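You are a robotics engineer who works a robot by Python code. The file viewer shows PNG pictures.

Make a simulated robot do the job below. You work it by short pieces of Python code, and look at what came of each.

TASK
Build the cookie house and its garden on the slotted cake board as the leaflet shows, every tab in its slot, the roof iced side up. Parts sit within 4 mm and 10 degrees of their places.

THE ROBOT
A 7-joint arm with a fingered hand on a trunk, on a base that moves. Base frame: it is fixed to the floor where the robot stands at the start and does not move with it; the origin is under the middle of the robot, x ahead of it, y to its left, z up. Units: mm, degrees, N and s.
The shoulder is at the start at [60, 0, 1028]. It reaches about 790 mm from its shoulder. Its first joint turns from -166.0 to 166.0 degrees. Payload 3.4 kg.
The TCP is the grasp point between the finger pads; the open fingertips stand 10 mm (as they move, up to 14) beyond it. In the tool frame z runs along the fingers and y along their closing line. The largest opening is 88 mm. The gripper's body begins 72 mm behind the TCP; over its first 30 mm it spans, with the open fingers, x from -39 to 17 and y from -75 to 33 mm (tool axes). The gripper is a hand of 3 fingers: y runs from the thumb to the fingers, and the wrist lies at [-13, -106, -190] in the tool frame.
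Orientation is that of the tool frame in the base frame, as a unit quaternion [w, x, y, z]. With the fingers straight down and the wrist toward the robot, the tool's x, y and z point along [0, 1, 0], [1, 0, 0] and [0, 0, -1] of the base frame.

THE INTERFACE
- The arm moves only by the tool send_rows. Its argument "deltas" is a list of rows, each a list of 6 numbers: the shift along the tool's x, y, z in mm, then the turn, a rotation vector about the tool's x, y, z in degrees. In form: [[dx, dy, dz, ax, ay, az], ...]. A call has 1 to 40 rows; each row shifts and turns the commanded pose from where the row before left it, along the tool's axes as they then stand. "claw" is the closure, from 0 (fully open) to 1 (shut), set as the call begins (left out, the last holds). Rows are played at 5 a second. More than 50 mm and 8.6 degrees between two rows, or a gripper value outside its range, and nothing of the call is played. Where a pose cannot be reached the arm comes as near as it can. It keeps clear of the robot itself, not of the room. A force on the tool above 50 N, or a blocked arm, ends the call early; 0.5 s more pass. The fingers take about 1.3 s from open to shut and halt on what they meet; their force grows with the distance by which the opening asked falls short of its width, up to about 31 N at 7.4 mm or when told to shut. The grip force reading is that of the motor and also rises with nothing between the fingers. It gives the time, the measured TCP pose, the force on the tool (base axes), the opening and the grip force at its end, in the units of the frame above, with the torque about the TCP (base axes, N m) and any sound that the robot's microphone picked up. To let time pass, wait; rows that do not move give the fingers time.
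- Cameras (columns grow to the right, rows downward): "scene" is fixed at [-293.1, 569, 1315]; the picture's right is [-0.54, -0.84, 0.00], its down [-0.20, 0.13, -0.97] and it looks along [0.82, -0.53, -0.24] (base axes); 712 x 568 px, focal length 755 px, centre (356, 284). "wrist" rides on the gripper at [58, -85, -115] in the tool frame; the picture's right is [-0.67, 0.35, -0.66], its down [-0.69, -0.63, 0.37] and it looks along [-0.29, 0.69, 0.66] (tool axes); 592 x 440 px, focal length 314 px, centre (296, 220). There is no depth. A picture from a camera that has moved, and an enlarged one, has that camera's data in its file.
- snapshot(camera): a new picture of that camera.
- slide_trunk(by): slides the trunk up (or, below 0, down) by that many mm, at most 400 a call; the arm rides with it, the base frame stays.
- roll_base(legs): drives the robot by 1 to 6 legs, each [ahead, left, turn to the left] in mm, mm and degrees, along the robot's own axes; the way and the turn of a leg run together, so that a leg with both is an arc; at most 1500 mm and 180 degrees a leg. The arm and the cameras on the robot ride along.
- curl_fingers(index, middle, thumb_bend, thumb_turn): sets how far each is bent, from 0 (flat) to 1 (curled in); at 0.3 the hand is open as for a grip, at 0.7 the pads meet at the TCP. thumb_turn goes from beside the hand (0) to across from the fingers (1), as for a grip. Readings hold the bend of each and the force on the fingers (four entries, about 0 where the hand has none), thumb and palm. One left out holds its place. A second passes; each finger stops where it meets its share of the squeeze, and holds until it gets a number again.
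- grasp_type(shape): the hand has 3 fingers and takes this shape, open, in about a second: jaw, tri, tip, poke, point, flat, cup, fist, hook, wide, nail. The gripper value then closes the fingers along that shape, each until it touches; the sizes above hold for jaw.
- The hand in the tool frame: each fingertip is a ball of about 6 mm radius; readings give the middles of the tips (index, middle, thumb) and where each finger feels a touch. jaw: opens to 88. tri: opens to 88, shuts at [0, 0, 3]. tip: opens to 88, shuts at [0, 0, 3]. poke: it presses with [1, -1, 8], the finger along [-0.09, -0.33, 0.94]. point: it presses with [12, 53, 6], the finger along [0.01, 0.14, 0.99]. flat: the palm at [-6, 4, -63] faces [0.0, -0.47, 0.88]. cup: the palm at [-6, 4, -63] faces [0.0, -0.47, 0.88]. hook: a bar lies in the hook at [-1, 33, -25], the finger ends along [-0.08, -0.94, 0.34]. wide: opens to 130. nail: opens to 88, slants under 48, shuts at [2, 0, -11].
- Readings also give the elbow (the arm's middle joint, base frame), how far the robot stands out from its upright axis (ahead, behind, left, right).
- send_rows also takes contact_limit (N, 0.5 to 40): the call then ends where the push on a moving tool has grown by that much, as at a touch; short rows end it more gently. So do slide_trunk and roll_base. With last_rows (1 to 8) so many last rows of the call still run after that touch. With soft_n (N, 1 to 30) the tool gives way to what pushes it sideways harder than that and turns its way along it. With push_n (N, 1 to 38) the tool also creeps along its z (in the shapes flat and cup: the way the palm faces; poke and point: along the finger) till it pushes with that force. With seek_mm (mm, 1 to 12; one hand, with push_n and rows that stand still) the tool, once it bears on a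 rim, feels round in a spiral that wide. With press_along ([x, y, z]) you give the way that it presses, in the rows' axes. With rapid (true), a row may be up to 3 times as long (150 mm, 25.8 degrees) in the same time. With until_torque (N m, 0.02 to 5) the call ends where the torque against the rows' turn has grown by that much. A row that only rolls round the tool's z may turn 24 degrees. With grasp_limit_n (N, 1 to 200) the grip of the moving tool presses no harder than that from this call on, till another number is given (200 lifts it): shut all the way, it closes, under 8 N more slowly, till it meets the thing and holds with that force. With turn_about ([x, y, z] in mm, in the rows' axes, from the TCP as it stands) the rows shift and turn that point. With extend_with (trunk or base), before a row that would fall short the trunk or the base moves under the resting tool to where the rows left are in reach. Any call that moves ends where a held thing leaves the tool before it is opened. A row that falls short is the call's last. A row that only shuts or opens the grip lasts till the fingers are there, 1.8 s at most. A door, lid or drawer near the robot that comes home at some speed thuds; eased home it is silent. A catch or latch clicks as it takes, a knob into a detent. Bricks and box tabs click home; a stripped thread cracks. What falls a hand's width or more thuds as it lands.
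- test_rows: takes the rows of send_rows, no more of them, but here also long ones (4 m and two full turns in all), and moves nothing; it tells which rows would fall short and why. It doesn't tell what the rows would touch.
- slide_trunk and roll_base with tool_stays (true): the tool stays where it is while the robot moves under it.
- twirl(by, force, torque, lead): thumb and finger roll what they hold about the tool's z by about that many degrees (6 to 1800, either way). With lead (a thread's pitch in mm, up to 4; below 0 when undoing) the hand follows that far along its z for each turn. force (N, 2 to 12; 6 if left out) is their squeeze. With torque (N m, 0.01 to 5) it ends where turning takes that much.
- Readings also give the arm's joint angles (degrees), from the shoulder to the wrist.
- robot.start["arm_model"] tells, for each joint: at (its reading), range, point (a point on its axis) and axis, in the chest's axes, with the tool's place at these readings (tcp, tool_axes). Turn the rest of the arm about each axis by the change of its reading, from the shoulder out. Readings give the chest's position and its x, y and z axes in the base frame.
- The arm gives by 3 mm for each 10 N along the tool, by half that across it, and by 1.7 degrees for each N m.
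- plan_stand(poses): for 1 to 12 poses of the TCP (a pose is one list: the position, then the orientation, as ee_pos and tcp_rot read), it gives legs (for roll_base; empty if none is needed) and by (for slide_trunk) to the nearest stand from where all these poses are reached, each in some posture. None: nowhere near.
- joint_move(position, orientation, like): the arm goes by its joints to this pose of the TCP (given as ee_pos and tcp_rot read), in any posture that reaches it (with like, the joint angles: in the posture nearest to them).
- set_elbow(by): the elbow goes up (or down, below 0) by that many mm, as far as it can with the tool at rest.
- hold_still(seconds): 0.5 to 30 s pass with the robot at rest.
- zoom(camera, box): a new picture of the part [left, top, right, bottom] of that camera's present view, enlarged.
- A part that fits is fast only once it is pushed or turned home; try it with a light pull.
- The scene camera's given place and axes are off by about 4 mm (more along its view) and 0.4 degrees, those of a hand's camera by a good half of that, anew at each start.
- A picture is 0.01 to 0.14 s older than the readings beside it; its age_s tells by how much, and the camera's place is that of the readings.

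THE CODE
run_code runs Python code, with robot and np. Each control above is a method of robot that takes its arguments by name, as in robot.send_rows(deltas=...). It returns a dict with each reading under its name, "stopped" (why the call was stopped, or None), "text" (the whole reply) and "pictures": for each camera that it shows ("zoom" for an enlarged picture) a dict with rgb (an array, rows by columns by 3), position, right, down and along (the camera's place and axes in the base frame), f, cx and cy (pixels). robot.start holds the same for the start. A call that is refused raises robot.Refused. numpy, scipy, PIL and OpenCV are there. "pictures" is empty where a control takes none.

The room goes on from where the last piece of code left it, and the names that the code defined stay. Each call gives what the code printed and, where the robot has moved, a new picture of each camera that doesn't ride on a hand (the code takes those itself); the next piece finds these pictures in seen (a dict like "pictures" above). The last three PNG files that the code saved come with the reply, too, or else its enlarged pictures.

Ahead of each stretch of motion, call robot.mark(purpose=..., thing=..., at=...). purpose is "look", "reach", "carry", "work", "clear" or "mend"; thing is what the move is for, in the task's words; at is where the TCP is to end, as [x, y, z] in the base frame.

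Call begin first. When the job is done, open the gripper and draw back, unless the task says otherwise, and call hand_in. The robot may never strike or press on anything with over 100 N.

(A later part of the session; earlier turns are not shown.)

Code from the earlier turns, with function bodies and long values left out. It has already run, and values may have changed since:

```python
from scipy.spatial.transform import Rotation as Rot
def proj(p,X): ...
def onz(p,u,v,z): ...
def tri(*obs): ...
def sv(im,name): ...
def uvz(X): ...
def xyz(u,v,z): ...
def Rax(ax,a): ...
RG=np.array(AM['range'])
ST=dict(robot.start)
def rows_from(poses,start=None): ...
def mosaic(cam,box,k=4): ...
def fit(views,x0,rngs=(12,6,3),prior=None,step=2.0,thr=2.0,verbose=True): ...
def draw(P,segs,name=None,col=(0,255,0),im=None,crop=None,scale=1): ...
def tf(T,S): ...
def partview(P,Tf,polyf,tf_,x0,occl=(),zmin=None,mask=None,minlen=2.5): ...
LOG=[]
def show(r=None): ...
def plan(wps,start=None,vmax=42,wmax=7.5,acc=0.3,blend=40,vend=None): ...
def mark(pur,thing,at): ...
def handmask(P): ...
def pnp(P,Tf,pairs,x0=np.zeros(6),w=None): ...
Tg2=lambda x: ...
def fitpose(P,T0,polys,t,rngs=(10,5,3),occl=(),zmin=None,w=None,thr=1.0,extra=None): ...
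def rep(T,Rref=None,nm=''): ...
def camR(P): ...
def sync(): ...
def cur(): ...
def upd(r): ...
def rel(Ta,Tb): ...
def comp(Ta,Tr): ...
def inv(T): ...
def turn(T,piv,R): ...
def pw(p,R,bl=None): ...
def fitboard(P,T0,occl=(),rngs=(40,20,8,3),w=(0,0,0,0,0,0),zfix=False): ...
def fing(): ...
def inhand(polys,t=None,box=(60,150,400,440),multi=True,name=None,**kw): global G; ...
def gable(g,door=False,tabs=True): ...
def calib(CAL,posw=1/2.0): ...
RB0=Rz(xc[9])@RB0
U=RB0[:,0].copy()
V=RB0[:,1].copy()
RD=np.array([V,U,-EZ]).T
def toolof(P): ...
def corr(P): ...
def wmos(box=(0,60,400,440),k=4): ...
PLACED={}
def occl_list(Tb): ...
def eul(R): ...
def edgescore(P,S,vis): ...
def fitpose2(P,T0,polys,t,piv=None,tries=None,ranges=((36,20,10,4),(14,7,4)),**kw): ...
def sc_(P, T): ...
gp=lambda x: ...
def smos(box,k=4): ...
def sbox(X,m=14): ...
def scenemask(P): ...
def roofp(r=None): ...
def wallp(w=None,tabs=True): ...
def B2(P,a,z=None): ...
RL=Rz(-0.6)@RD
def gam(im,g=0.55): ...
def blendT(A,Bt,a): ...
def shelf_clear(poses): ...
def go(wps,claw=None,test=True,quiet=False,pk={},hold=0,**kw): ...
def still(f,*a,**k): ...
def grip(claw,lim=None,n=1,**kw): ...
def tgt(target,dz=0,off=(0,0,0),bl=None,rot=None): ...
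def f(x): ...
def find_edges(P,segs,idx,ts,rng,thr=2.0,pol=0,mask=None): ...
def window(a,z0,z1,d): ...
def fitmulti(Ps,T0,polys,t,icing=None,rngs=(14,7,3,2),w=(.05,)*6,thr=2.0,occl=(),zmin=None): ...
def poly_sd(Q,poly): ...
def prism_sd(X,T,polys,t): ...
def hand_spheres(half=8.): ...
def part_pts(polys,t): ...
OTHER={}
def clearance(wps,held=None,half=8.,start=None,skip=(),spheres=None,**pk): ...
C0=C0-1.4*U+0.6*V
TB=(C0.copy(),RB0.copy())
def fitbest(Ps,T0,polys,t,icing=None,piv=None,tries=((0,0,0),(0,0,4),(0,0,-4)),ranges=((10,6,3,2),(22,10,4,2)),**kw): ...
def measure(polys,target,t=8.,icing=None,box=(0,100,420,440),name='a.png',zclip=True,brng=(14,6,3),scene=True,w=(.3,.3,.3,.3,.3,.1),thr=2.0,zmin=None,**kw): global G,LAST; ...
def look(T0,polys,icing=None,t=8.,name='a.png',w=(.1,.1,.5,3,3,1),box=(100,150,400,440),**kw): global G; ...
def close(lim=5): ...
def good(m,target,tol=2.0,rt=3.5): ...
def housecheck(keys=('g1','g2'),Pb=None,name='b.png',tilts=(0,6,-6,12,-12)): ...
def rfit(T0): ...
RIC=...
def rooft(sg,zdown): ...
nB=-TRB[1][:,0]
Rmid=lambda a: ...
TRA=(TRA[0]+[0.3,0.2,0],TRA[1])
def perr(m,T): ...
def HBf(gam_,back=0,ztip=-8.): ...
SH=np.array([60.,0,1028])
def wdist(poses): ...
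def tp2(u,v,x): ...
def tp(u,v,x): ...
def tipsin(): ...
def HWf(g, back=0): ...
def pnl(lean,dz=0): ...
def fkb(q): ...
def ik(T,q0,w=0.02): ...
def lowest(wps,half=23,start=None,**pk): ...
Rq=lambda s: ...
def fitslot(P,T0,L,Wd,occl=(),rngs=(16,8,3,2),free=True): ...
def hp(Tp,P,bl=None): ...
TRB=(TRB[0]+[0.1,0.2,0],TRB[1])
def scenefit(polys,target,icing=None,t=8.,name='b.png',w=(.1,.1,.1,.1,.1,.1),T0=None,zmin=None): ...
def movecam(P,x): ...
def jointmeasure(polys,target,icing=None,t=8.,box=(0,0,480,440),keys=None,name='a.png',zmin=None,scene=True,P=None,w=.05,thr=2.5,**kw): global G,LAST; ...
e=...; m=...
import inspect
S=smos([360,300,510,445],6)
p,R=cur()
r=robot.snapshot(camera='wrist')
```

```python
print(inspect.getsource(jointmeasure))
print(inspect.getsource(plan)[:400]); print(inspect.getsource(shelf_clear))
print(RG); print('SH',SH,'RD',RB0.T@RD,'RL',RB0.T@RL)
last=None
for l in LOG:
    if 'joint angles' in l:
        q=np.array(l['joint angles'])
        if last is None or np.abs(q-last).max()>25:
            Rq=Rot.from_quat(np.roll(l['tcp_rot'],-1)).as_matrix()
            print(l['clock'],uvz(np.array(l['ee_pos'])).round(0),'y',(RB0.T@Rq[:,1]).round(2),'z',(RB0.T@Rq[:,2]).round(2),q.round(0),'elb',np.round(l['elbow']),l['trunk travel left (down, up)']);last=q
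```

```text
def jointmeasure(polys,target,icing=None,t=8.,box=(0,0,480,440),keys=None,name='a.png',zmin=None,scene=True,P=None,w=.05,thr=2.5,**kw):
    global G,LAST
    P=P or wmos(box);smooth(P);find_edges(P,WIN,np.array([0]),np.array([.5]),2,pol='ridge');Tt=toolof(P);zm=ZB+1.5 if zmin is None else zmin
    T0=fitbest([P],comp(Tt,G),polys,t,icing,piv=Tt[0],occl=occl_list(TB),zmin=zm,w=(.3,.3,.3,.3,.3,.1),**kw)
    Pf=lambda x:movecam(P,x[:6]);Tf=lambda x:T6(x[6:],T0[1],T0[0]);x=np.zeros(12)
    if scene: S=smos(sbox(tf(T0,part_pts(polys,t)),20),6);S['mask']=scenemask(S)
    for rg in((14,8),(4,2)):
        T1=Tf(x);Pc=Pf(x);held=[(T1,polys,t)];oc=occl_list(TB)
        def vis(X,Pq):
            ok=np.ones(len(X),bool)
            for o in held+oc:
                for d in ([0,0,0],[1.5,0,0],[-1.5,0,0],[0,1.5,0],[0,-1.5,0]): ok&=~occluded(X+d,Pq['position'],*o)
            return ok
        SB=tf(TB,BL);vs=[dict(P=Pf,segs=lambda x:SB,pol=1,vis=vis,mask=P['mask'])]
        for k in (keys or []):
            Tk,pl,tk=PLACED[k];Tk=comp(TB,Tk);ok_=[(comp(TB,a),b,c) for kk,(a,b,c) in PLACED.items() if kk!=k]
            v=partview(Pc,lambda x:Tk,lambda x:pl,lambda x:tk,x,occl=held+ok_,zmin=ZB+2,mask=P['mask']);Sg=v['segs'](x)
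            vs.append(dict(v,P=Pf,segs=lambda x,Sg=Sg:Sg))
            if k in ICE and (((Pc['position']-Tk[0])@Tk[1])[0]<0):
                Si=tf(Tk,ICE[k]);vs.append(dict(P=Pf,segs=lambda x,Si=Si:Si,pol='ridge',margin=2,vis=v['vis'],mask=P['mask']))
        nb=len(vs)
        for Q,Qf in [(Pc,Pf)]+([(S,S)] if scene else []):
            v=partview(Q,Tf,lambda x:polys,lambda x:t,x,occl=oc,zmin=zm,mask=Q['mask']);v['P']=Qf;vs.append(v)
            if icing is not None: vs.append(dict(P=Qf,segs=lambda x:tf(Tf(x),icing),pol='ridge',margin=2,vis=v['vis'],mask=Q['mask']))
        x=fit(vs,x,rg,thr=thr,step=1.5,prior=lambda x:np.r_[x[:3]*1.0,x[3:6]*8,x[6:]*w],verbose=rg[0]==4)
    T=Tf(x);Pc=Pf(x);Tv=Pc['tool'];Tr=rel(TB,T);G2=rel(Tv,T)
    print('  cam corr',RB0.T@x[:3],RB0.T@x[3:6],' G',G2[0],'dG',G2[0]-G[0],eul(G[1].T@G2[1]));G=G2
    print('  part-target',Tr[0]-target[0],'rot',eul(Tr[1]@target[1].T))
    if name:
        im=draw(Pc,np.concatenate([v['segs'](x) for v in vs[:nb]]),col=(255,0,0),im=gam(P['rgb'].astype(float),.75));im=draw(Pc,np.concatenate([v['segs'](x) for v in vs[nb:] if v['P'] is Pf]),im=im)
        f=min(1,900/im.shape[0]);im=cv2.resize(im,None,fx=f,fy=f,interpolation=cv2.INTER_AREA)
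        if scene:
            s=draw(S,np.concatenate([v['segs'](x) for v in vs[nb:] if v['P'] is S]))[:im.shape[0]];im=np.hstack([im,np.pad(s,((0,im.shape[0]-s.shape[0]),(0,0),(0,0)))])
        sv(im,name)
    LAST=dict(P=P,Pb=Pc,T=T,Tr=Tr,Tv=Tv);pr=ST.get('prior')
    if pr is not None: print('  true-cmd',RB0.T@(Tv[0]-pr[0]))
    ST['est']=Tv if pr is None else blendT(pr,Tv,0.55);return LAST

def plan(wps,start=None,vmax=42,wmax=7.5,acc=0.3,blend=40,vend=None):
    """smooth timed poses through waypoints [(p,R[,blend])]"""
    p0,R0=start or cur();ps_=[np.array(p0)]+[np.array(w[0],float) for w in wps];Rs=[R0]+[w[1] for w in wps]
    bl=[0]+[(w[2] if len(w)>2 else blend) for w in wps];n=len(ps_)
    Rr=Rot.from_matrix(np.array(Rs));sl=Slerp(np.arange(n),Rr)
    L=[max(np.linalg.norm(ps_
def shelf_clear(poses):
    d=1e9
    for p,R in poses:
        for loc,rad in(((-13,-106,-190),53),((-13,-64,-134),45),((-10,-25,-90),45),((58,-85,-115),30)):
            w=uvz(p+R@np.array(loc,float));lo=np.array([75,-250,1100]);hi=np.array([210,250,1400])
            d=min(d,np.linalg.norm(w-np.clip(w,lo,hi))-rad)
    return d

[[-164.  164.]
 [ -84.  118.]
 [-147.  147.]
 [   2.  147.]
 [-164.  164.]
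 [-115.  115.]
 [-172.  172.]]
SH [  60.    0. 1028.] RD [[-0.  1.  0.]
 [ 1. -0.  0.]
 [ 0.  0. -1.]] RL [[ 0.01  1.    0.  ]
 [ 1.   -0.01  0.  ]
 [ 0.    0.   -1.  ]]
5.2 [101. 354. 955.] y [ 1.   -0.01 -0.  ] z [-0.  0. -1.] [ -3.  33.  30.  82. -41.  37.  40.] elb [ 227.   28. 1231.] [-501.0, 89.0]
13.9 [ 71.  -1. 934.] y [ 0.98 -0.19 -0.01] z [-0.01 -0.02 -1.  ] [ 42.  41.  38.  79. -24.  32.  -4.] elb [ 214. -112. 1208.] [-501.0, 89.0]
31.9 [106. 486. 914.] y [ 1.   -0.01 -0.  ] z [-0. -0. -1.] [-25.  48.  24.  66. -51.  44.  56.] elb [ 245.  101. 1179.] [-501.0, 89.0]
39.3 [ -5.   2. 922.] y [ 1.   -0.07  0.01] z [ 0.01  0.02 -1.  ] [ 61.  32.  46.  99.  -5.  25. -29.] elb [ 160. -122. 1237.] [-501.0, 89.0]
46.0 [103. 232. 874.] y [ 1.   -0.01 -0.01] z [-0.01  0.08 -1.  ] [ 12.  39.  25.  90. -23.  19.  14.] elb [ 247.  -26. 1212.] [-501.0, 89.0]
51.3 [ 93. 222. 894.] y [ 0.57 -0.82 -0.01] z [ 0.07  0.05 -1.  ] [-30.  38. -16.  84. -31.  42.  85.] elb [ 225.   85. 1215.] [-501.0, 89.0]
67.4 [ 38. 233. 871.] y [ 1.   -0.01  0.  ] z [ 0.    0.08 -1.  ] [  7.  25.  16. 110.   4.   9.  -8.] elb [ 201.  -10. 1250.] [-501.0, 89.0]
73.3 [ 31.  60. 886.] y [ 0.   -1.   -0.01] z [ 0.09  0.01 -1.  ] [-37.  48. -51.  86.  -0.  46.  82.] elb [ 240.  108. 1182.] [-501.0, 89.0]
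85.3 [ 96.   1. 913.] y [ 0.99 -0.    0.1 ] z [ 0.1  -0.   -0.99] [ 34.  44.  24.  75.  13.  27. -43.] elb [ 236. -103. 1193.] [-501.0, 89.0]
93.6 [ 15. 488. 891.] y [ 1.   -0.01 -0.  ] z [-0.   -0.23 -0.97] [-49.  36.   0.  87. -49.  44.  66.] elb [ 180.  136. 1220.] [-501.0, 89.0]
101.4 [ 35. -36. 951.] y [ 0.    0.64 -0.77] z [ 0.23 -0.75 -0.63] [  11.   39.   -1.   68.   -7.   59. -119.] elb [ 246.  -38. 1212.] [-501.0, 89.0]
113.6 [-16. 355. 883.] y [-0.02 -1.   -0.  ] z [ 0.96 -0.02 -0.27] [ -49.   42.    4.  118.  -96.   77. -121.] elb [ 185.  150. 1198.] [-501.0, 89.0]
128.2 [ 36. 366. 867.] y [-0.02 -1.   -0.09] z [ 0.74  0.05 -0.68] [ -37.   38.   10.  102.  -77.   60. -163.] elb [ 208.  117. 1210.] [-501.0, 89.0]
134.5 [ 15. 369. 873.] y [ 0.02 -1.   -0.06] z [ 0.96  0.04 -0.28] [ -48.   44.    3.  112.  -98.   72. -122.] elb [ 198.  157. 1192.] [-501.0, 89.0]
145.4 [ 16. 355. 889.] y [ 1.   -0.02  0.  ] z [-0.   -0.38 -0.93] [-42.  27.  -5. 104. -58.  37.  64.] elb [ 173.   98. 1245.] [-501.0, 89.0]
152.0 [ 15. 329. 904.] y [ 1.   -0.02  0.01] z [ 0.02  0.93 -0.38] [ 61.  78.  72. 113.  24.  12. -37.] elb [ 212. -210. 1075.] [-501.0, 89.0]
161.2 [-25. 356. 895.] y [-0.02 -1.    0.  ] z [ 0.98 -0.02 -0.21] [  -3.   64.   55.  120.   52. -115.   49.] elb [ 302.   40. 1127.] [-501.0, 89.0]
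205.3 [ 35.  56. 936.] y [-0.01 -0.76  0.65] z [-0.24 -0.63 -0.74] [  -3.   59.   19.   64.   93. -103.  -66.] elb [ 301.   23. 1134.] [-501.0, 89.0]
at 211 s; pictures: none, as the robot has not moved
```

```python
G=rel(cur(),comp(TB,TRB))
try:
    jointmeasure(roofp(),TRB,icing=RIC,keys=['g2','wl'],name='a.png')
except Exception as e:
    import traceback;traceback.print_exc()
PLACED['rb']=(TRB,roofp(),8.)
print(TRA,TRB)
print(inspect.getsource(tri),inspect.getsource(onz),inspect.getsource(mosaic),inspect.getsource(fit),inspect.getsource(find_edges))
```

```text
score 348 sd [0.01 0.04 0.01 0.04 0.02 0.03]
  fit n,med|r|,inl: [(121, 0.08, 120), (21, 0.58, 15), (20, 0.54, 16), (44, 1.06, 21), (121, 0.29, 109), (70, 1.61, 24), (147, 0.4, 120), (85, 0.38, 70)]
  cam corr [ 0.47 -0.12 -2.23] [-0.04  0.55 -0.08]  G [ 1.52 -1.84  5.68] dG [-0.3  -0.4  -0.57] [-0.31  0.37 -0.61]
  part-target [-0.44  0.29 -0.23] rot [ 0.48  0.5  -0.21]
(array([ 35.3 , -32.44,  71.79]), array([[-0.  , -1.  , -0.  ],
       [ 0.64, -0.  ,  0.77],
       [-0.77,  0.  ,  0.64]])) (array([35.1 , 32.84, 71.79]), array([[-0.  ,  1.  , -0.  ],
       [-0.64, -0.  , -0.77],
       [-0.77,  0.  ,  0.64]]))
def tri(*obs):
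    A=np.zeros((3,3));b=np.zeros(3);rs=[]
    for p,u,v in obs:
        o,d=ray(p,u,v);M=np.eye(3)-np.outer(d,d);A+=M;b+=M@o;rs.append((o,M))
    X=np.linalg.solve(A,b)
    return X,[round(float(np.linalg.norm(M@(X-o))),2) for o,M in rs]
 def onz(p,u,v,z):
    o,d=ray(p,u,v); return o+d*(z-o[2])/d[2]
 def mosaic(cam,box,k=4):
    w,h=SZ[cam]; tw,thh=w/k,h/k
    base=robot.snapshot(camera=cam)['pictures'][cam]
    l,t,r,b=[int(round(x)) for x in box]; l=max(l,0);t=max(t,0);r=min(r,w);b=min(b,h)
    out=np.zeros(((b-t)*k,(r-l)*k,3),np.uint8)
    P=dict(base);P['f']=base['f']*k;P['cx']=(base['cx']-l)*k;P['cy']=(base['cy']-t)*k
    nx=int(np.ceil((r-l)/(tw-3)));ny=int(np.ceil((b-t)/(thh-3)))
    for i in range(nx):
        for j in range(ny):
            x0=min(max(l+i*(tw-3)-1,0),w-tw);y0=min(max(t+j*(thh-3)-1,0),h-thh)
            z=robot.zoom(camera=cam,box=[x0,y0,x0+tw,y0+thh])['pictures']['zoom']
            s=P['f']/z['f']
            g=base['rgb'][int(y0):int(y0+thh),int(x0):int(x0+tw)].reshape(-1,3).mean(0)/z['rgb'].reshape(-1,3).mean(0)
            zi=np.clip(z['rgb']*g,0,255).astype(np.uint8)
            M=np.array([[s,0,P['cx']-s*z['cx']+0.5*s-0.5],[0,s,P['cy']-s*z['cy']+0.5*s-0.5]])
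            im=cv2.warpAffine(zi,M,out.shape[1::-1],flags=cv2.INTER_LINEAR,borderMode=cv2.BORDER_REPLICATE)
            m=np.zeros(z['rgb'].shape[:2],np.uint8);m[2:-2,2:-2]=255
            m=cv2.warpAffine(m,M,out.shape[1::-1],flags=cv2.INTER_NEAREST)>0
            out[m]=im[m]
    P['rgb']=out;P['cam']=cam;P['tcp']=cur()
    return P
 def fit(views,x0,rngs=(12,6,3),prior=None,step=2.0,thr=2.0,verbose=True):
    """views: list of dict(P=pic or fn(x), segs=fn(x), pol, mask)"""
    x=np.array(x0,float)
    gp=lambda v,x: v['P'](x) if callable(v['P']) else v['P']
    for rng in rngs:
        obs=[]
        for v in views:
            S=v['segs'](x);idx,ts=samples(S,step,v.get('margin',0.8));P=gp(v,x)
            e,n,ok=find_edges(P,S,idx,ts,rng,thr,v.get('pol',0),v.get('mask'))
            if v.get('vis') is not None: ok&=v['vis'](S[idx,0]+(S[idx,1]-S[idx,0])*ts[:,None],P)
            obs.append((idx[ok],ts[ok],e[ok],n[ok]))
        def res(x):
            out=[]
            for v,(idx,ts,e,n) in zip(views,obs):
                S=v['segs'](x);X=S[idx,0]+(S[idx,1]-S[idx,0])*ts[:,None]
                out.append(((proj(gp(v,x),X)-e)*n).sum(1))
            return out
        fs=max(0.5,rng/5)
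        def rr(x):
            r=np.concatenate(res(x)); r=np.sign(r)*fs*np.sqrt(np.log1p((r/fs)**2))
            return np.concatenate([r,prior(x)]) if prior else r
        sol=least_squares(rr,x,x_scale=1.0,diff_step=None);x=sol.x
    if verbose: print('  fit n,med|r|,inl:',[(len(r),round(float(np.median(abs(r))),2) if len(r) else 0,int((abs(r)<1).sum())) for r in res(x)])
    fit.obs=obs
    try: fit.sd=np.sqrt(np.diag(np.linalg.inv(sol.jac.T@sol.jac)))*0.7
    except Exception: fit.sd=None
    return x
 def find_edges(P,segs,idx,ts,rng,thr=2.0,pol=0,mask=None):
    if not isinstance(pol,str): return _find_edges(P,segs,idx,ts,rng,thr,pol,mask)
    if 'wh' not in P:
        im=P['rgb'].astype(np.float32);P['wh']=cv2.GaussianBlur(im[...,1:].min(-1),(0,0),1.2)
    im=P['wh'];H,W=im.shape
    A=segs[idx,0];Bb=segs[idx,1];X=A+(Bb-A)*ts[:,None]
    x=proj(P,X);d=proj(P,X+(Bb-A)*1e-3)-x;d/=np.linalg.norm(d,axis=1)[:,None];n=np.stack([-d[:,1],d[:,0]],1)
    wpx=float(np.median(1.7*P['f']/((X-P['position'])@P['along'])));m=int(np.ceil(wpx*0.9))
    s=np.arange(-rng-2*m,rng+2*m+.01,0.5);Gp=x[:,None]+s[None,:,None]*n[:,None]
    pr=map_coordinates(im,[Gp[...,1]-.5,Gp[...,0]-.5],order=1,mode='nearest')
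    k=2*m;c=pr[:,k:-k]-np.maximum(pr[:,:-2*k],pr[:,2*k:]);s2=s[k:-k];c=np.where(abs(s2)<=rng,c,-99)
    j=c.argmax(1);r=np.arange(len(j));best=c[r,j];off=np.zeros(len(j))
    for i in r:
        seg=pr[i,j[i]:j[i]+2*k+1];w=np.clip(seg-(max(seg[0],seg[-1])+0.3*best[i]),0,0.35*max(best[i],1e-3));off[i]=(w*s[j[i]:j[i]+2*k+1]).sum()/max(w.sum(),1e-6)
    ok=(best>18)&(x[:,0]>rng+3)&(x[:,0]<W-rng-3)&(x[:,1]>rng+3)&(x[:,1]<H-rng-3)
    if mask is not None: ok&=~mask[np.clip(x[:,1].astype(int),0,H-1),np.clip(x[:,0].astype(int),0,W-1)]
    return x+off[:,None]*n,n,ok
at 211 s; pictures: a.png
```

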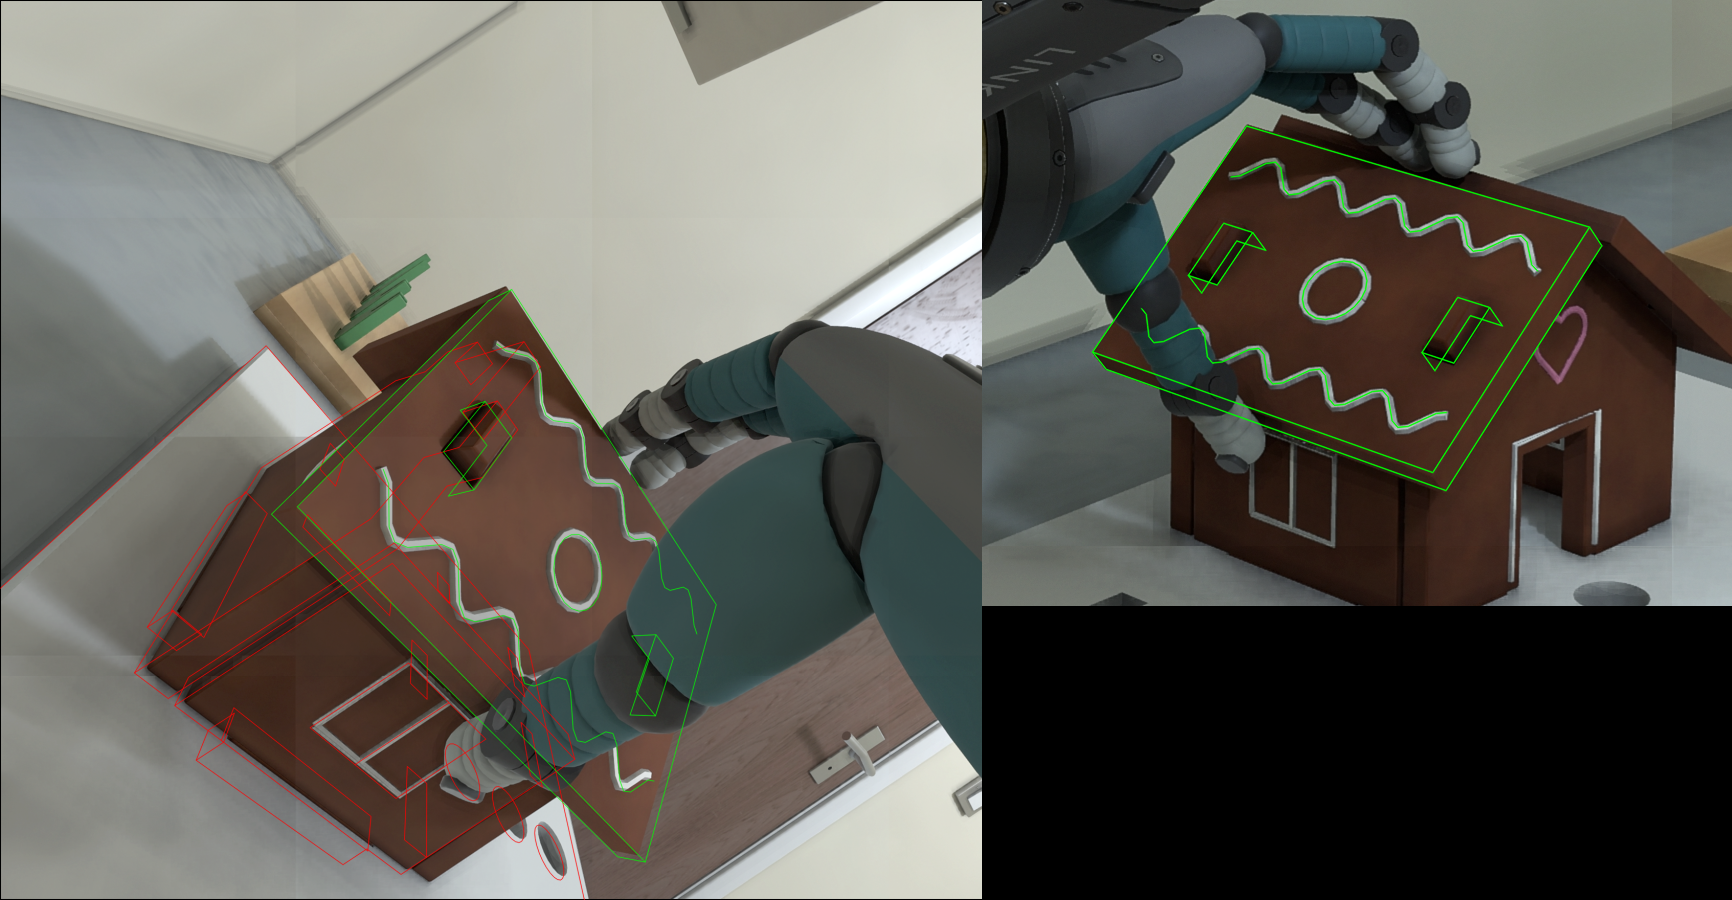

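```python
S=smos([305,445,400,510],6);sv(S['rgb'],'a.png');SR=S
for lab,X in dict(a=xyz(-42,196,840),b=xyz(-42,302,840)).items(): print(lab,proj(S,X[None]))
z=robot.zoom(camera='scene',box=[285,105,375,180])['pictures']['zoom'];sv(z['rgb'],'b.png')
z=robot.zoom(camera='scene',box=[400,145,490,220])['pictures']['zoom'];sv(z['rgb'],'c.png')
```

```text
a [[470.41 118.81]]
b [[113.42 285.55]]
at 211 s; pictures: a.png, b.png, c.png
```

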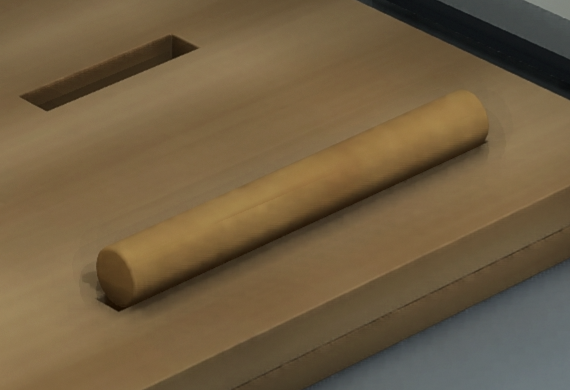

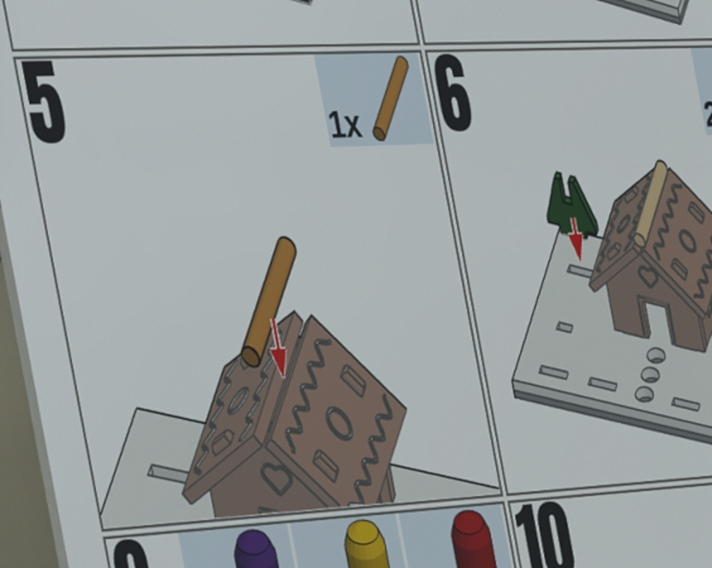

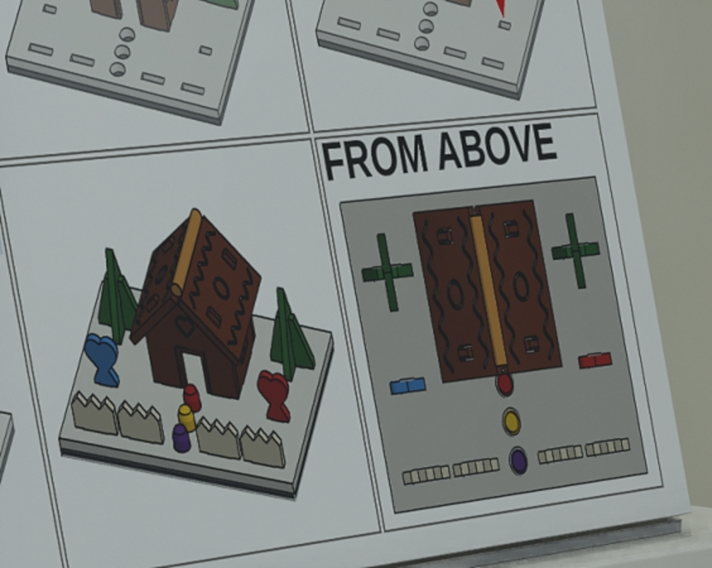

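```python
def cyl_segs(c,ax,L,r,cam,ends=True,nseg=20):
    ax=ax/np.linalg.norm(ax);a=c-ax*L/2;b=c+ax*L/2;d=cam-c;n=d-ax*(d@ax);D=np.linalg.norm(n);n/=D;m=np.cross(ax,n);ph=np.arccos(r/D)
    S=[[a+r*(np.cos(ph)*n+s*np.sin(ph)*m),b+r*(np.cos(ph)*n+s*np.sin(ph)*m)] for s in(1,-1)]
    if ends:
        for e,o in((a,-ax),(b,ax)):
            front=(cam-e)@o>0
            th=np.linspace(ph,2*np.pi-ph,nseg//2+1) if front else np.linspace(-ph,ph,nseg//2+1)
            pts=[e+r*(np.cos(t)*n+np.sin(t)*m) for t in th];S+=[[p,q] for p,q in zip(pts[:-1],pts[1:])]
    return np.array(S)
def rodx(x): return xyz(*x[:3]),RB0@np.array([np.sin(np.radians(x[3])),np.cos(np.radians(x[3])),np.radians(x[4])]),x[5],x[6]
x0=np.array([-42,249,841,0.7,0,105,6.])
x=fit([dict(P=SR,segs=lambda x:cyl_segs(*rodx(x),SR['position']),pol=0,margin=0.2)],x0,(10,5,3),step=1.0,prior=lambda x:np.array([(x[2]-841)*5,x[4]*5]))
print(x);draw(SR,cyl_segs(*rodx(x),SR['position']),'a.png');XR=x
p,R=cur();nBw=RB0@nB
for lean in(0,8,15):
  Rp=Rax(V,lean)@Rax(U,-4)@RL
  print('z',RB0.T@Rp[:,2],'wd',wdist([(xyz(-42,249,843),Rp),(xyz(-42,249,890),Rp)]))
print(C0,uvz(SH))
```

```text
fit n,med|r|,inl: [(211, 0.18, 168)]
[-42.25 249.15 841.     0.82  -0.02 103.21   6.47]
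z [ 0.   -0.07 -1.  ] wd [305.8  310.21]
z [-0.14 -0.07 -0.99] wd [333.75 339.58]
z [-0.26 -0.07 -0.96] wd [359.55 366.01]
[ 550.61 -141.83  835.94] [-453.49  234.86 1028.  ]
at 211 s; pictures: a.png
```

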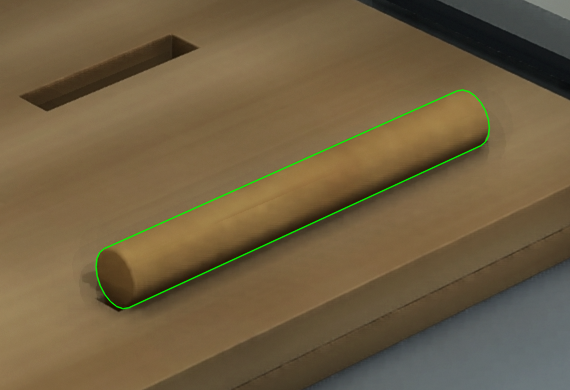

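```python
def simq(poses,q0=None):
    q=np.array(ST['joint angles'],float) if q0 is None else q0;out=[]
    for T in poses:
        q,e=ik(T,q);out.append(np.r_[q,e])
    return np.array(out)
p,R=cur()
RP=Rax(U,3)@RL;print(RB0.T@RP)
hov=xyz(-42,238,885)
wps=[(p+nBw*40,R,25),(xyz(0,150,965),blendT((p,R),(hov,RP),0.5)[1],60),(hov,RP)]
poses=plan(wps);print(simq(poses).round(0));print(wdist(poses).round(0))
print(robot.test_rows(deltas=rows_from(poses))['text'])
clearance(wps,half=40)
print([uvz(a+b@[58,-85,-115]).round(0) for a,b in poses])
```

```text
[[ 0.01  1.    0.  ]
 [ 1.   -0.01  0.05]
 [ 0.05 -0.   -1.  ]]
[[  -1.   60.   18.   64.   93. -101.  -65.    0.]
 [  -2.   59.   19.   64.   93. -102.  -66.    0.]
 [  -3.   57.   20.   65.   94. -104.  -66.    0.]
 [  -3.   55.   20.   68.   94. -103.  -66.    0.]
 [  -2.   51.   22.   74.   94. -100.  -66.    0.]
 [  -0.   46.   24.   81.   94.  -95.  -67.    0.]
 [   2.   40.   26.   89.   94.  -90.  -68.    0.]
 [   4.   34.   29.   96.   95.  -83.  -70.    0.]
 [   7.   29.   31.  102.   96.  -77.  -73.    0.]
 [  10.   24.   33.  107.   97.  -69.  -75.    0.]
 [  12.   20.   35.  112.   98.  -61.  -78.    0.]
 [  15.   15.   36.  116.  100.  -53.  -82.    0.]
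 [  17.   12.   36.  120.  102.  -44.  -86.    0.]
 [  19.    9.   37.  123.  104.  -35.  -91.    0.]
 [  21.    8.   37.  126.  106.  -27.  -96.    0.]
 [  24.    7.   37.  128.  110.  -19. -103.    0.]
 [  29.    8.   41.  129.  118.  -12. -115.    0.]
 [  39.   11.   49.  129.  125.   -9. -127.    0.]
 [  45.   13.   56.  130.  128.   -9. -133.    0.]
 [  47.   14.   57.  130.  129.   -8. -135.    0.]]
[522. 521. 519. 513. 500. 480. 457. 435. 415. 396. 379. 363. 349. 336. 326. 317. 312. 310. 309. 309.]
every row is in reach
fingertips at the last pose, as now bent (base frame): [[509.0, 98.0, 881.0], [511.0, 84.0, 880.0], [418.0, 75.0, 881.0]]
  clearance (hand,part) {'g1': (21.9, 99.0), 'wl': (8.4, 99.0), 'ra': (1.7, 99.0), 'rb': (-5.8, 99.0)} shelf 27 rows 20
[array([118., 168., 937.]), array([118., 179., 951.]), array([116., 193., 961.]), array([111., 199., 965.]), array([101., 208., 970.]), array([ 85., 222., 979.]), array([ 65., 239., 988.]), array([ 45., 253., 999.]), array([  24.,  266., 1008.]), array([   4.,  276., 1015.]), array([ -16.,  284., 1021.]), array([ -35.,  290., 1024.]), array([ -53.,  294., 1026.]), array([ -70.,  297., 1024.]), array([ -86.,  297., 1021.]), array([-100.,  297., 1016.]), array([-113.,  295., 1011.]), array([-121.,  293., 1007.]), array([-125.,  291., 1004.]), array([-126.,  291., 1003.])]
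at 211 s; pictures: scene
```

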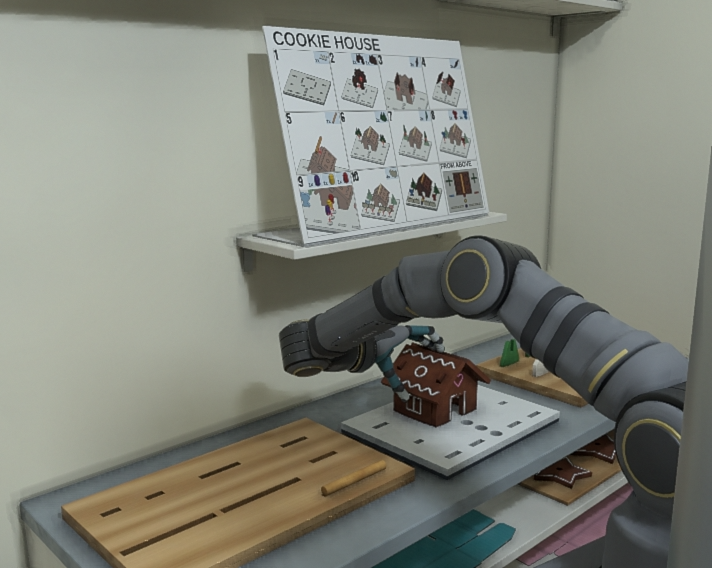

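```python
def simj(qa,qb,n=20): return [fkb(qa+(qb-qa)*s) for s in np.linspace(0,1,n+1)]
def clr_poses(dense,H,held=None,skip=()):
    out={}
    for nm,(T,pl,t) in list(PLACED.items())+list(OTHER.items()):
        if nm in skip: continue
        T=comp(TB,T);d=[(prism_sd(tf(Tt,H[:,:3]),T,pl,t)-H[:,3]).min() for Tt in dense]
        if min(d)<30: out[nm]=(round(float(min(d)),1),int(np.argmin(d)))
    low=min((tf(Tt,H[:,:3])[:,2]-H[:,3]).min() for Tt in dense)
    print('  clr',out,'lowest %.0f'%low,'shelf %.0f'%shelf_clear(dense))
Ta=(p+nBw*45,R)
clr_poses([blendT((p,R),Ta,s) for s in np.linspace(0,1,10)],hand_spheres(46))
qa,e=ik(Ta,np.array(ST['joint angles'],float));print(qa.round(0),e)
for like in([5,15,10,125,0,8,0],[20,10,30,128,40,5,-40],[-10,15,0,128,-40,10,40]):
    qb,e=ik((hov,RP),np.array(like,float));print(qb.round(0),e)
    D=simj(qa,qb);clr_poses(D,hand_spheres(46));print([tuple(uvz(a).round(0)) for a,b in D[::3]])
```

```text
clr {'g2': (27.3, 0), 'g1': (22.5, 0), 'wl': (12.0, 0), 'ra': (-0.7, 0), 'rb': (0.0, 0)} lowest 875 shelf 26
[  -4.   57.   20.   64.   94. -104.  -67.] 0.0006122354972010644
[ 17.   9.  25. 130.   8.   6. -10.] 0.0380895745850601
  clr {} lowest 875 shelf -0
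[(np.float64(35.0), np.float64(64.0), np.float64(948.0)), (np.float64(93.0), np.float64(53.0), np.float64(978.0)), (np.float64(139.0), np.float64(72.0), np.float64(1004.0)), (np.float64(160.0), np.float64(116.0), np.float64(1013.0)), (np.float64(150.0), np.float64(169.0), np.float64(999.0)), (np.float64(103.0), np.float64(215.0), np.float64(963.0)), (np.float64(25.0), np.float64(238.0), np.float64(916.0))]
[  5.   8.  13. 130.  25.   6. -26.] 0.05774205451716436
  clr {} lowest 875 shelf 11
[(np.float64(35.0), np.float64(64.0), np.float64(948.0)), (np.float64(88.0), np.float64(58.0), np.float64(973.0)), (np.float64(130.0), np.float64(77.0), np.float64(992.0)), (np.float64(148.0), np.float64(115.0), np.float64(995.0)), (np.float64(138.0), np.float64(160.0), np.float64(980.0)), (np.float64(95.0), np.float64(201.0), np.float64(949.0)), (np.float64(21.0), np.float64(229.0), np.float64(910.0))]
[ 32.  11.  41. 130. -21.   6.  17.] 0.08689169501404959
  clr {} lowest 875 shelf -20
[(np.float64(35.0), np.float64(64.0), np.float64(948.0)), (np.float64(101.0), np.float64(45.0), np.float64(988.0)), (np.float64(154.0), np.float64(69.0), np.float64(1026.0)), (np.float64(178.0), np.float64(125.0), np.float64(1043.0)), (np.float64(163.0), np.float64(193.0), np.float64(1029.0)), (np.float64(110.0), np.float64(243.0), np.float64(984.0)), (np.float64(25.0), np.float64(255.0), np.float64(923.0))]
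at 211 s; pictures: none, as the robot has not moved
```

```python
np.set_printoptions(linewidth=200)
for pitch,roll in((6,4),(8,6),(10,6),(12,6)):
    RPx=Rax(V,-pitch)@Rax(U,roll)@RL
    wps=[(p+nBw*42,R,25),(xyz(-5,150,965),blendT((p,R),(hov,RPx),0.5)[1],60),(hov,RPx)]
    Q=simq(plan(wps));print(pitch,roll,(RB0.T@RPx[:,2]).round(2),wdist([(hov,RPx)]));print(Q[-9:].round(0))
```

```text
6 4 [ 0.1   0.07 -0.99] [289.01]
[[ 13.  13.  34. 120.  95. -52. -75.   0.]
 [ 15.  10.  34. 124.  95. -42. -77.   0.]
 [ 17.   7.  34. 127.  94. -33. -78.   0.]
 [ 19.   5.  33. 130.  91. -24. -79.   0.]
 [ 20.   5.  33. 132.  85. -16. -76.   0.]
 [ 24.   6.  35. 134.  70.  -8. -66.   0.]
 [ 42.   9.  51. 134.  52.  -6. -53.   0.]
 [ 50.  12.  59. 134.  46.  -6. -52.   0.]
 [ 52.  13.  61. 134.  45.  -5. -52.   0.]]
8 6 [ 0.14  0.1  -0.98] [283.12]
[[ 14.  13.  34. 121.  94. -50. -72.   0.]
 [ 15.   9.  34. 125.  93. -41. -74.   0.]
 [ 17.   6.  33. 129.  90. -31. -74.   0.]
 [ 19.   5.  32. 132.  85. -22. -71.   0.]
 [ 21.   4.  32. 134.  72. -14. -63.   0.]
 [ 34.   6.  44. 135.  46.  -9. -42.   0.]
 [ 53.  11.  62. 136.  33.  -8. -36.   0.]
 [ 58.  15.  66. 136.  28.  -8. -36.   0.]
 [ 59.  17.  67. 136.  27.  -8. -37.   0.]]
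10 6 [ 0.17  0.1  -0.98] [276.85]
[[ 13.  12.  33. 122.  92. -50. -70.   0.]
 [ 15.   9.  33. 126.  90. -41. -71.   0.]
 [ 16.   6.  33. 130.  86. -31. -69.   0.]
 [ 18.   4.  32. 133.  78. -23. -65.   0.]
 [ 21.   4.  33. 135.  62. -15. -53.   0.]
 [ 35.   6.  44. 137.  33. -11. -30.   0.]
 [ 52.  10.  60. 137.  18. -10. -21.   0.]
 [ 58.  14.  65. 137.  13. -10. -21.   0.]
 [ 59.  16.  66. 137.  12. -10. -21.   0.]]
12 6 [ 0.21  0.1  -0.97] [270.8]
[[ 13.  12.  33. 123.  90. -50. -68.   0.]
 [ 14.   8.  33. 127.  87. -41. -67.   0.]
 [ 16.   6.  32. 131.  82. -32. -65.   0.]
 [ 18.   4.  32. 134.  72. -23. -58.   0.]
 [ 21.   4.  33. 136.  53. -17. -44.   0.]
 [ 32.   5.  41. 138.  25. -13. -21.   0.]
 [ 46.   9.  54. 139.   6. -13.  -8.   0.]
 [ 53.  12.  60. 139.  -1. -13.  -6.   0.]
 [ 54.  13.  61. 139.  -3. -13.  -5.   0.]]
at 211 s; pictures: none, as the robot has not moved
```

```python
RPx=Rax(V,-11)@Rax(U,4)@RL
hov=xyz(-44,238,882)
wps=[(p+nBw*42,R,25),(xyz(-5,150,962),blendT((p,R),(hov,RPx),0.55)[1],60),(hov,RPx)]
poses=plan(wps);clr_poses([blendT(a,b,s) for a,b in zip([cur()]+poses[:-1],poses) for s in(.3,.6,1)],hand_spheres(46))
mark('reach','ridge rod',xyz(-42,238,846))
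go(wps);fing()
P=wmos((0,60,480,440),4);sv(draw(P,cyl_segs(*rodx(XR),P['position']),im=gam(P['rgb'].astype(float),.8)),'a.png')
```

```text
clr {'g2': (27.6, 0), 'g1': (23.1, 0), 'wl': (13.1, 0), 'ra': (1.1, 0), 'rb': (0.1, 0)} lowest 864 shelf 29
t 215.6 stop: None | uvz [-42.88 237.89 880.51] F(uvz) [-1.2   0.65  0.3 ] Tq [-0.01 -0.02  0.01] w 77.2 gf 0.1 q [ 41.  11.  48. 138.  -1. -13.  -5.] {}
   rows 20 err [ 1.12 -0.11 -1.49] [-0.25 -0.19  0.05] shelf 29
   tips [[4.9, 47.0, 2.9], [-9.0, 45.8, 2.8], [0.0, -46.9, 2.0]] ff [0.0, 0.0, 0.0, 0.1, 0.0, 0.0] touch None bend [0.34, 0.33, 0.36, 0.98] w 77.2 gf 0.1
at 216 s; pictures: scene, a.png
```

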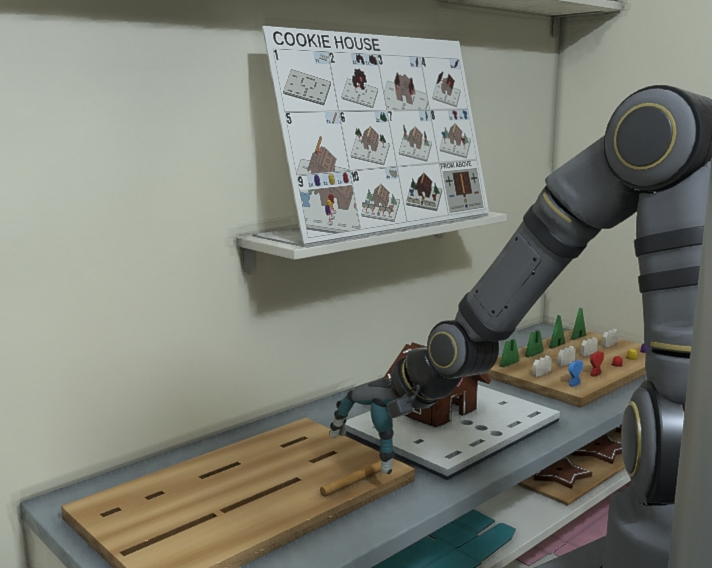

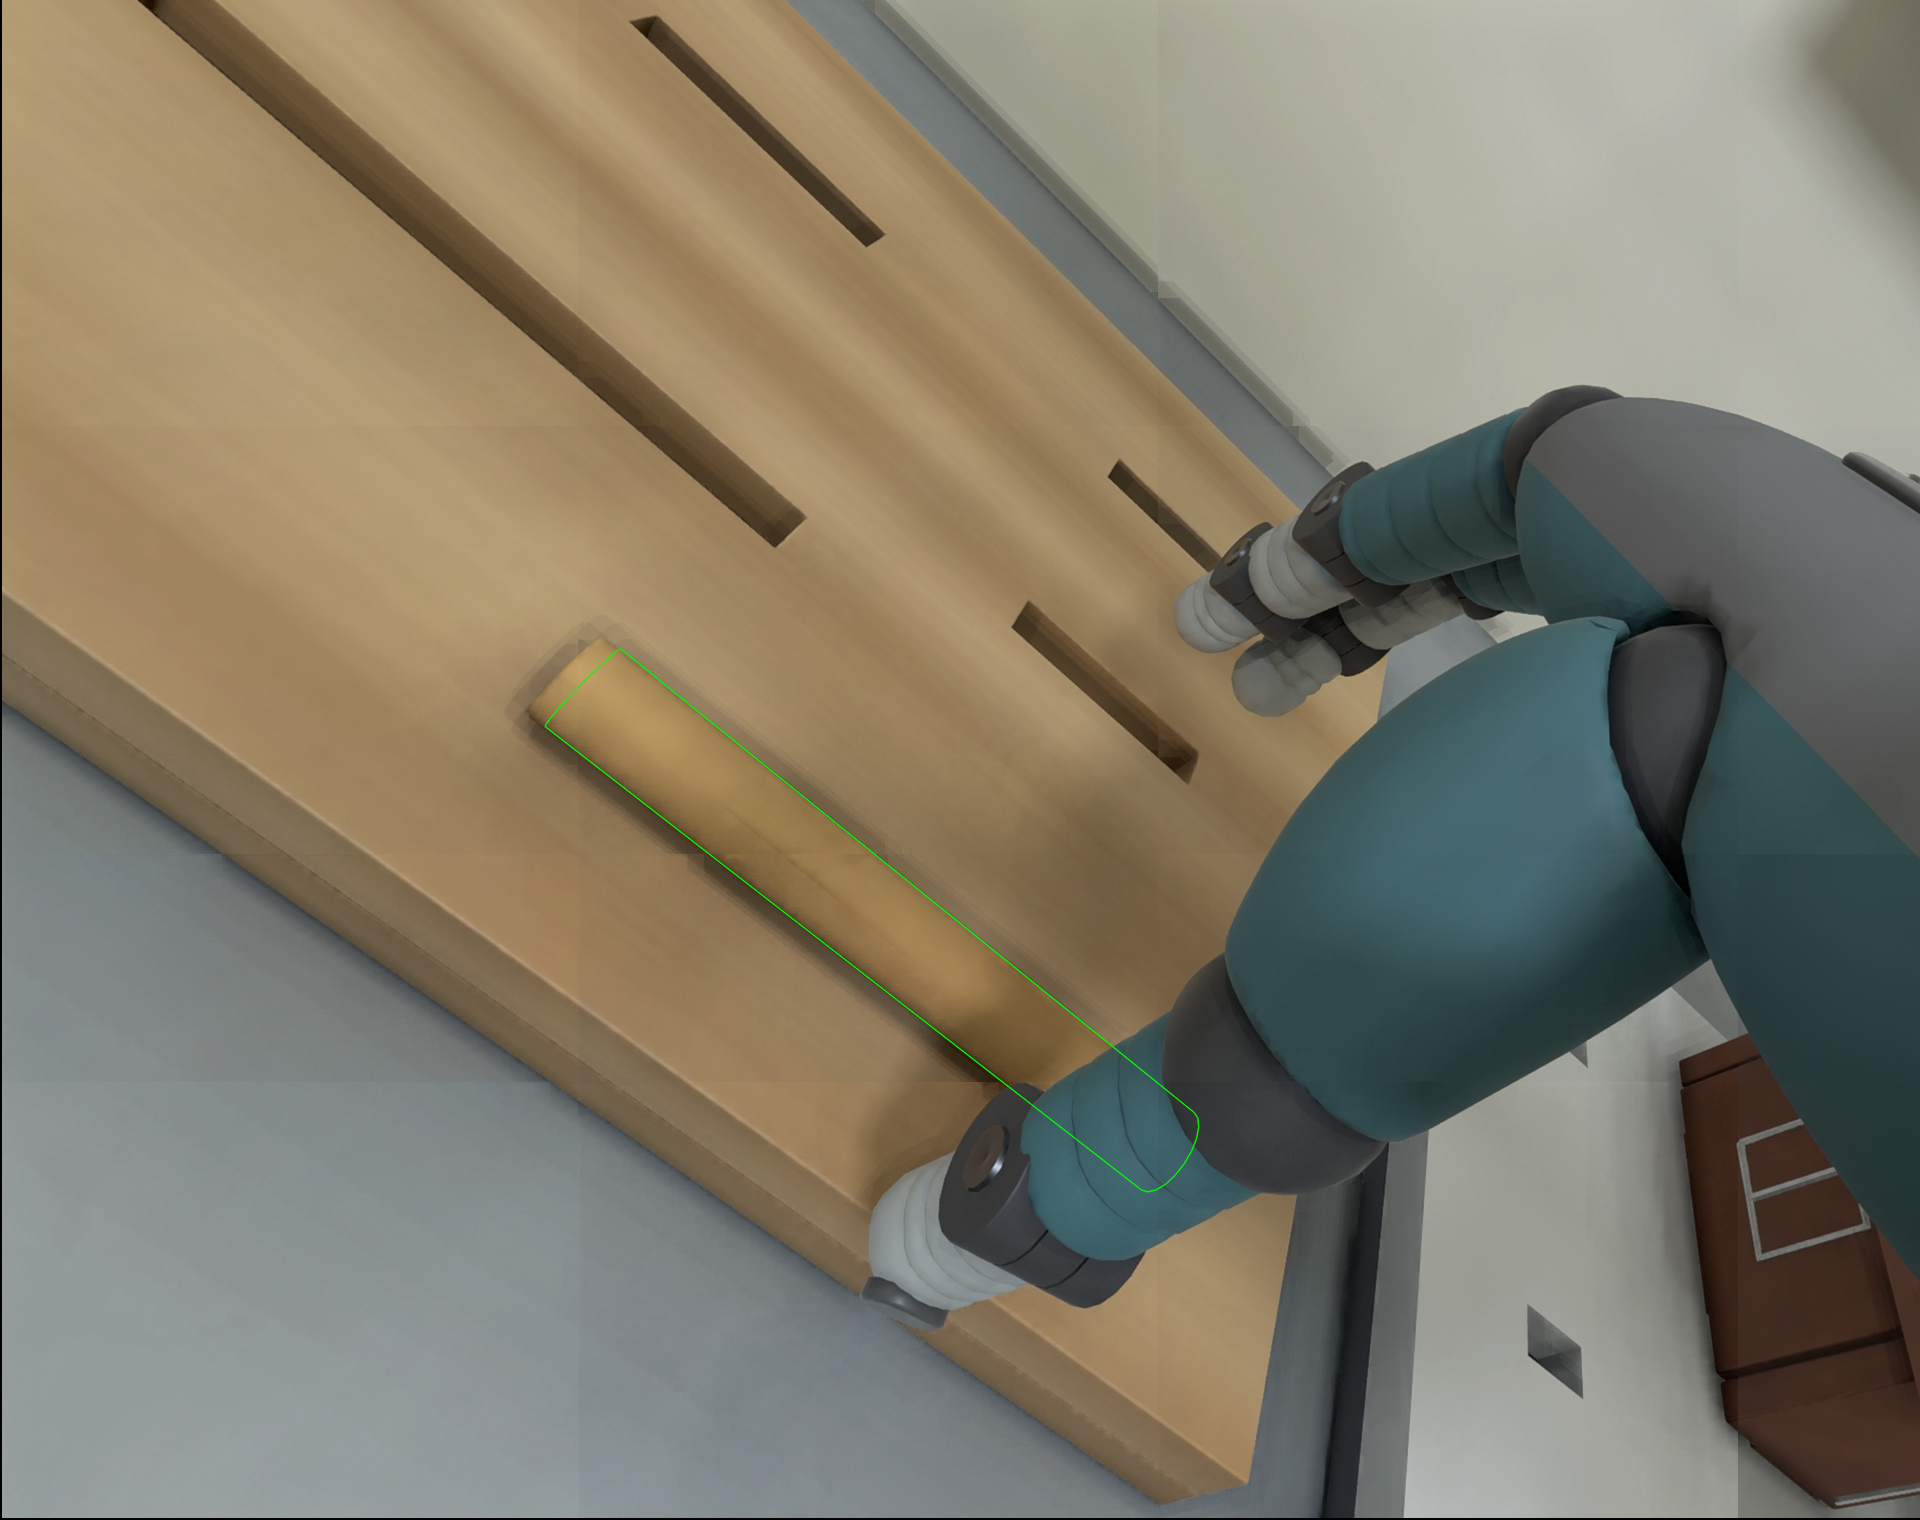

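```python
PRod=P
x=fit([dict(P=SR,segs=lambda x:cyl_segs(*rodx(x),SR['position']),pol=0,margin=0.2),dict(P=P,segs=lambda x:cyl_segs(*rodx(x),P['position']),pol=0,margin=0.2,mask=P['mask'])],XR+[0,1,0,0,0,2,0],(24,12,5,3),step=1.0,prior=lambda x:np.array([x[4]*5]))
print(x);XR2=x
im=draw(P,cyl_segs(*rodx(x),P['position']),im=gam(P['rgb'].astype(float),.8));sv(im[550:1250,450:1300],'a.png')
SG=smos([485,295,660,410],6);sv(SG['rgb'],'b.png')
```

```text
fit n,med|r|,inl: [(210, 0.2, 172), (124, 0.3, 109)]
[-42.28 250.41 840.98   0.8   -0.01 105.91   6.41]
at 216 s; pictures: a.png, b.png
```

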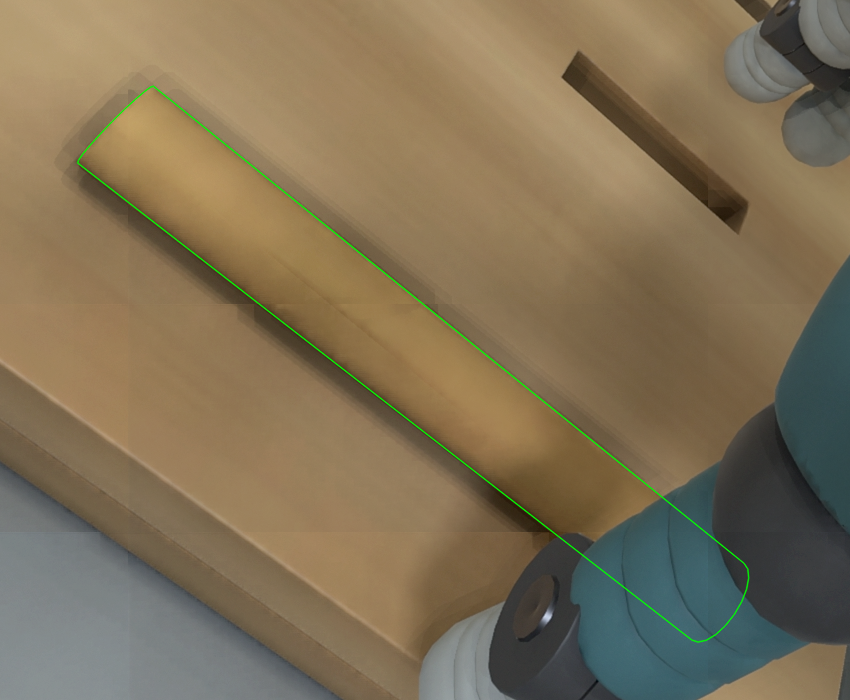

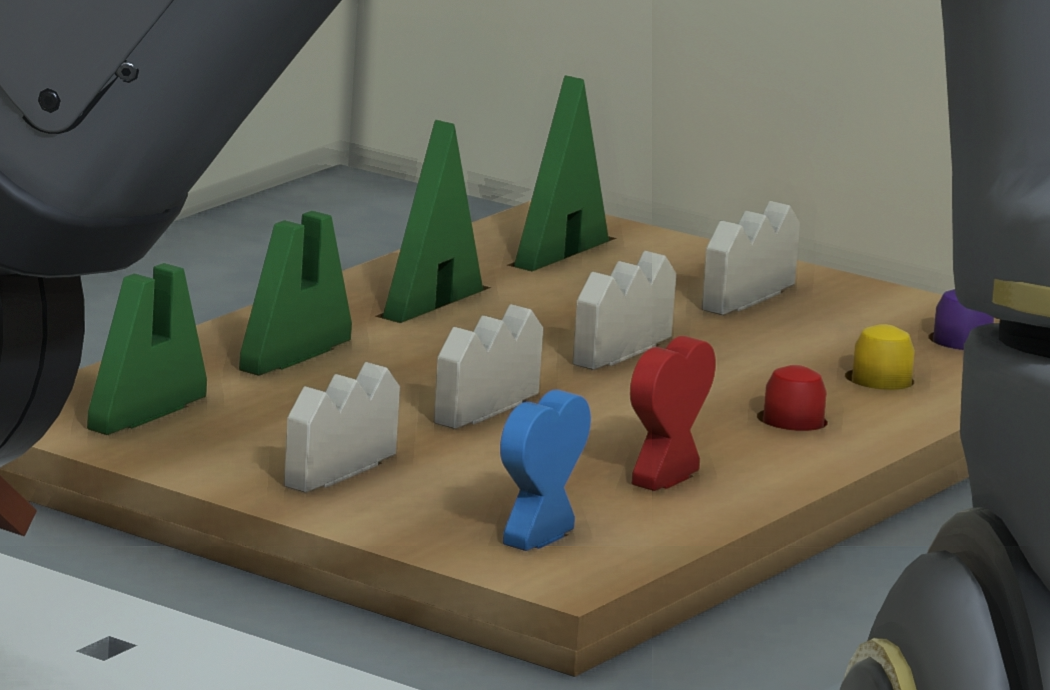

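```python
seenw=set()
for l in LOG:
    if 'fingertips' in l and l.get('shape','jaw')=='jaw':
        k=round(l['width']/3)
        if k not in seenw: seenw.add(k);print(l['width'],l['grasp_force'],l['fingertips'])
```

```text
34.0 0.1 [[4.9, 22.6, 4.9], [-9.1, 22.2, 2.7], [-1.3, -23.5, 1.8]]
1.9 14.5 [[5.5, 3.5, 4.3], [-9.0, 5.6, 3.3], [-0.3, -10.8, 1.8]]
0.2 14.3 [[7.4, 2.5, 2.5], [-8.4, 5.4, 2.6], [-1.1, -12.2, 3.5]]
37.1 0.2 [[4.1, 24.0, 3.1], [-9.9, 24.9, 2.4], [0.3, -25.7, 3.4]]
11.8 0.1 [[4.4, 10.3, 3.6], [-9.5, 9.9, 3.0], [0.4, -13.8, 3.0]]
18.5 0.2 [[5.2, 13.8, 2.7], [-8.7, 14.4, 2.7], [0.1, -14.0, 2.0]]
26.7 0.1 [[5.3, 19.1, 2.4], [-9.8, 19.0, 4.3], [0.3, -20.3, 2.4]]
25.0 0.1 [[5.3, 19.1, 2.4], [-8.6, 18.8, 4.2], [0.7, -20.6, 2.9]]
87.0 0.1 [[4.9, 46.6, 2.9], [-9.0, 49.9, 3.9], [-0.5, -51.1, 0.7]]
81.8 0.1 [[5.2, 50.9, 3.0], [-9.8, 51.1, 3.4], [-0.4, -51.3, 1.3]]
71.6 6.5 [[4.8, 43.3, 2.7], [-9.8, 43.4, 2.8], [0.9, -42.0, 2.3]]
70.3 6.3 [[6.0, 42.6, 3.1], [-9.0, 43.2, 3.1], [0.6, -43.5, 2.2]]
77.9 0.0 [[5.5, 46.1, 3.4], [-9.0, 45.8, 2.8], [0.0, -46.9, 2.0]]
at 216 s; pictures: none, as the robot has not moved
```

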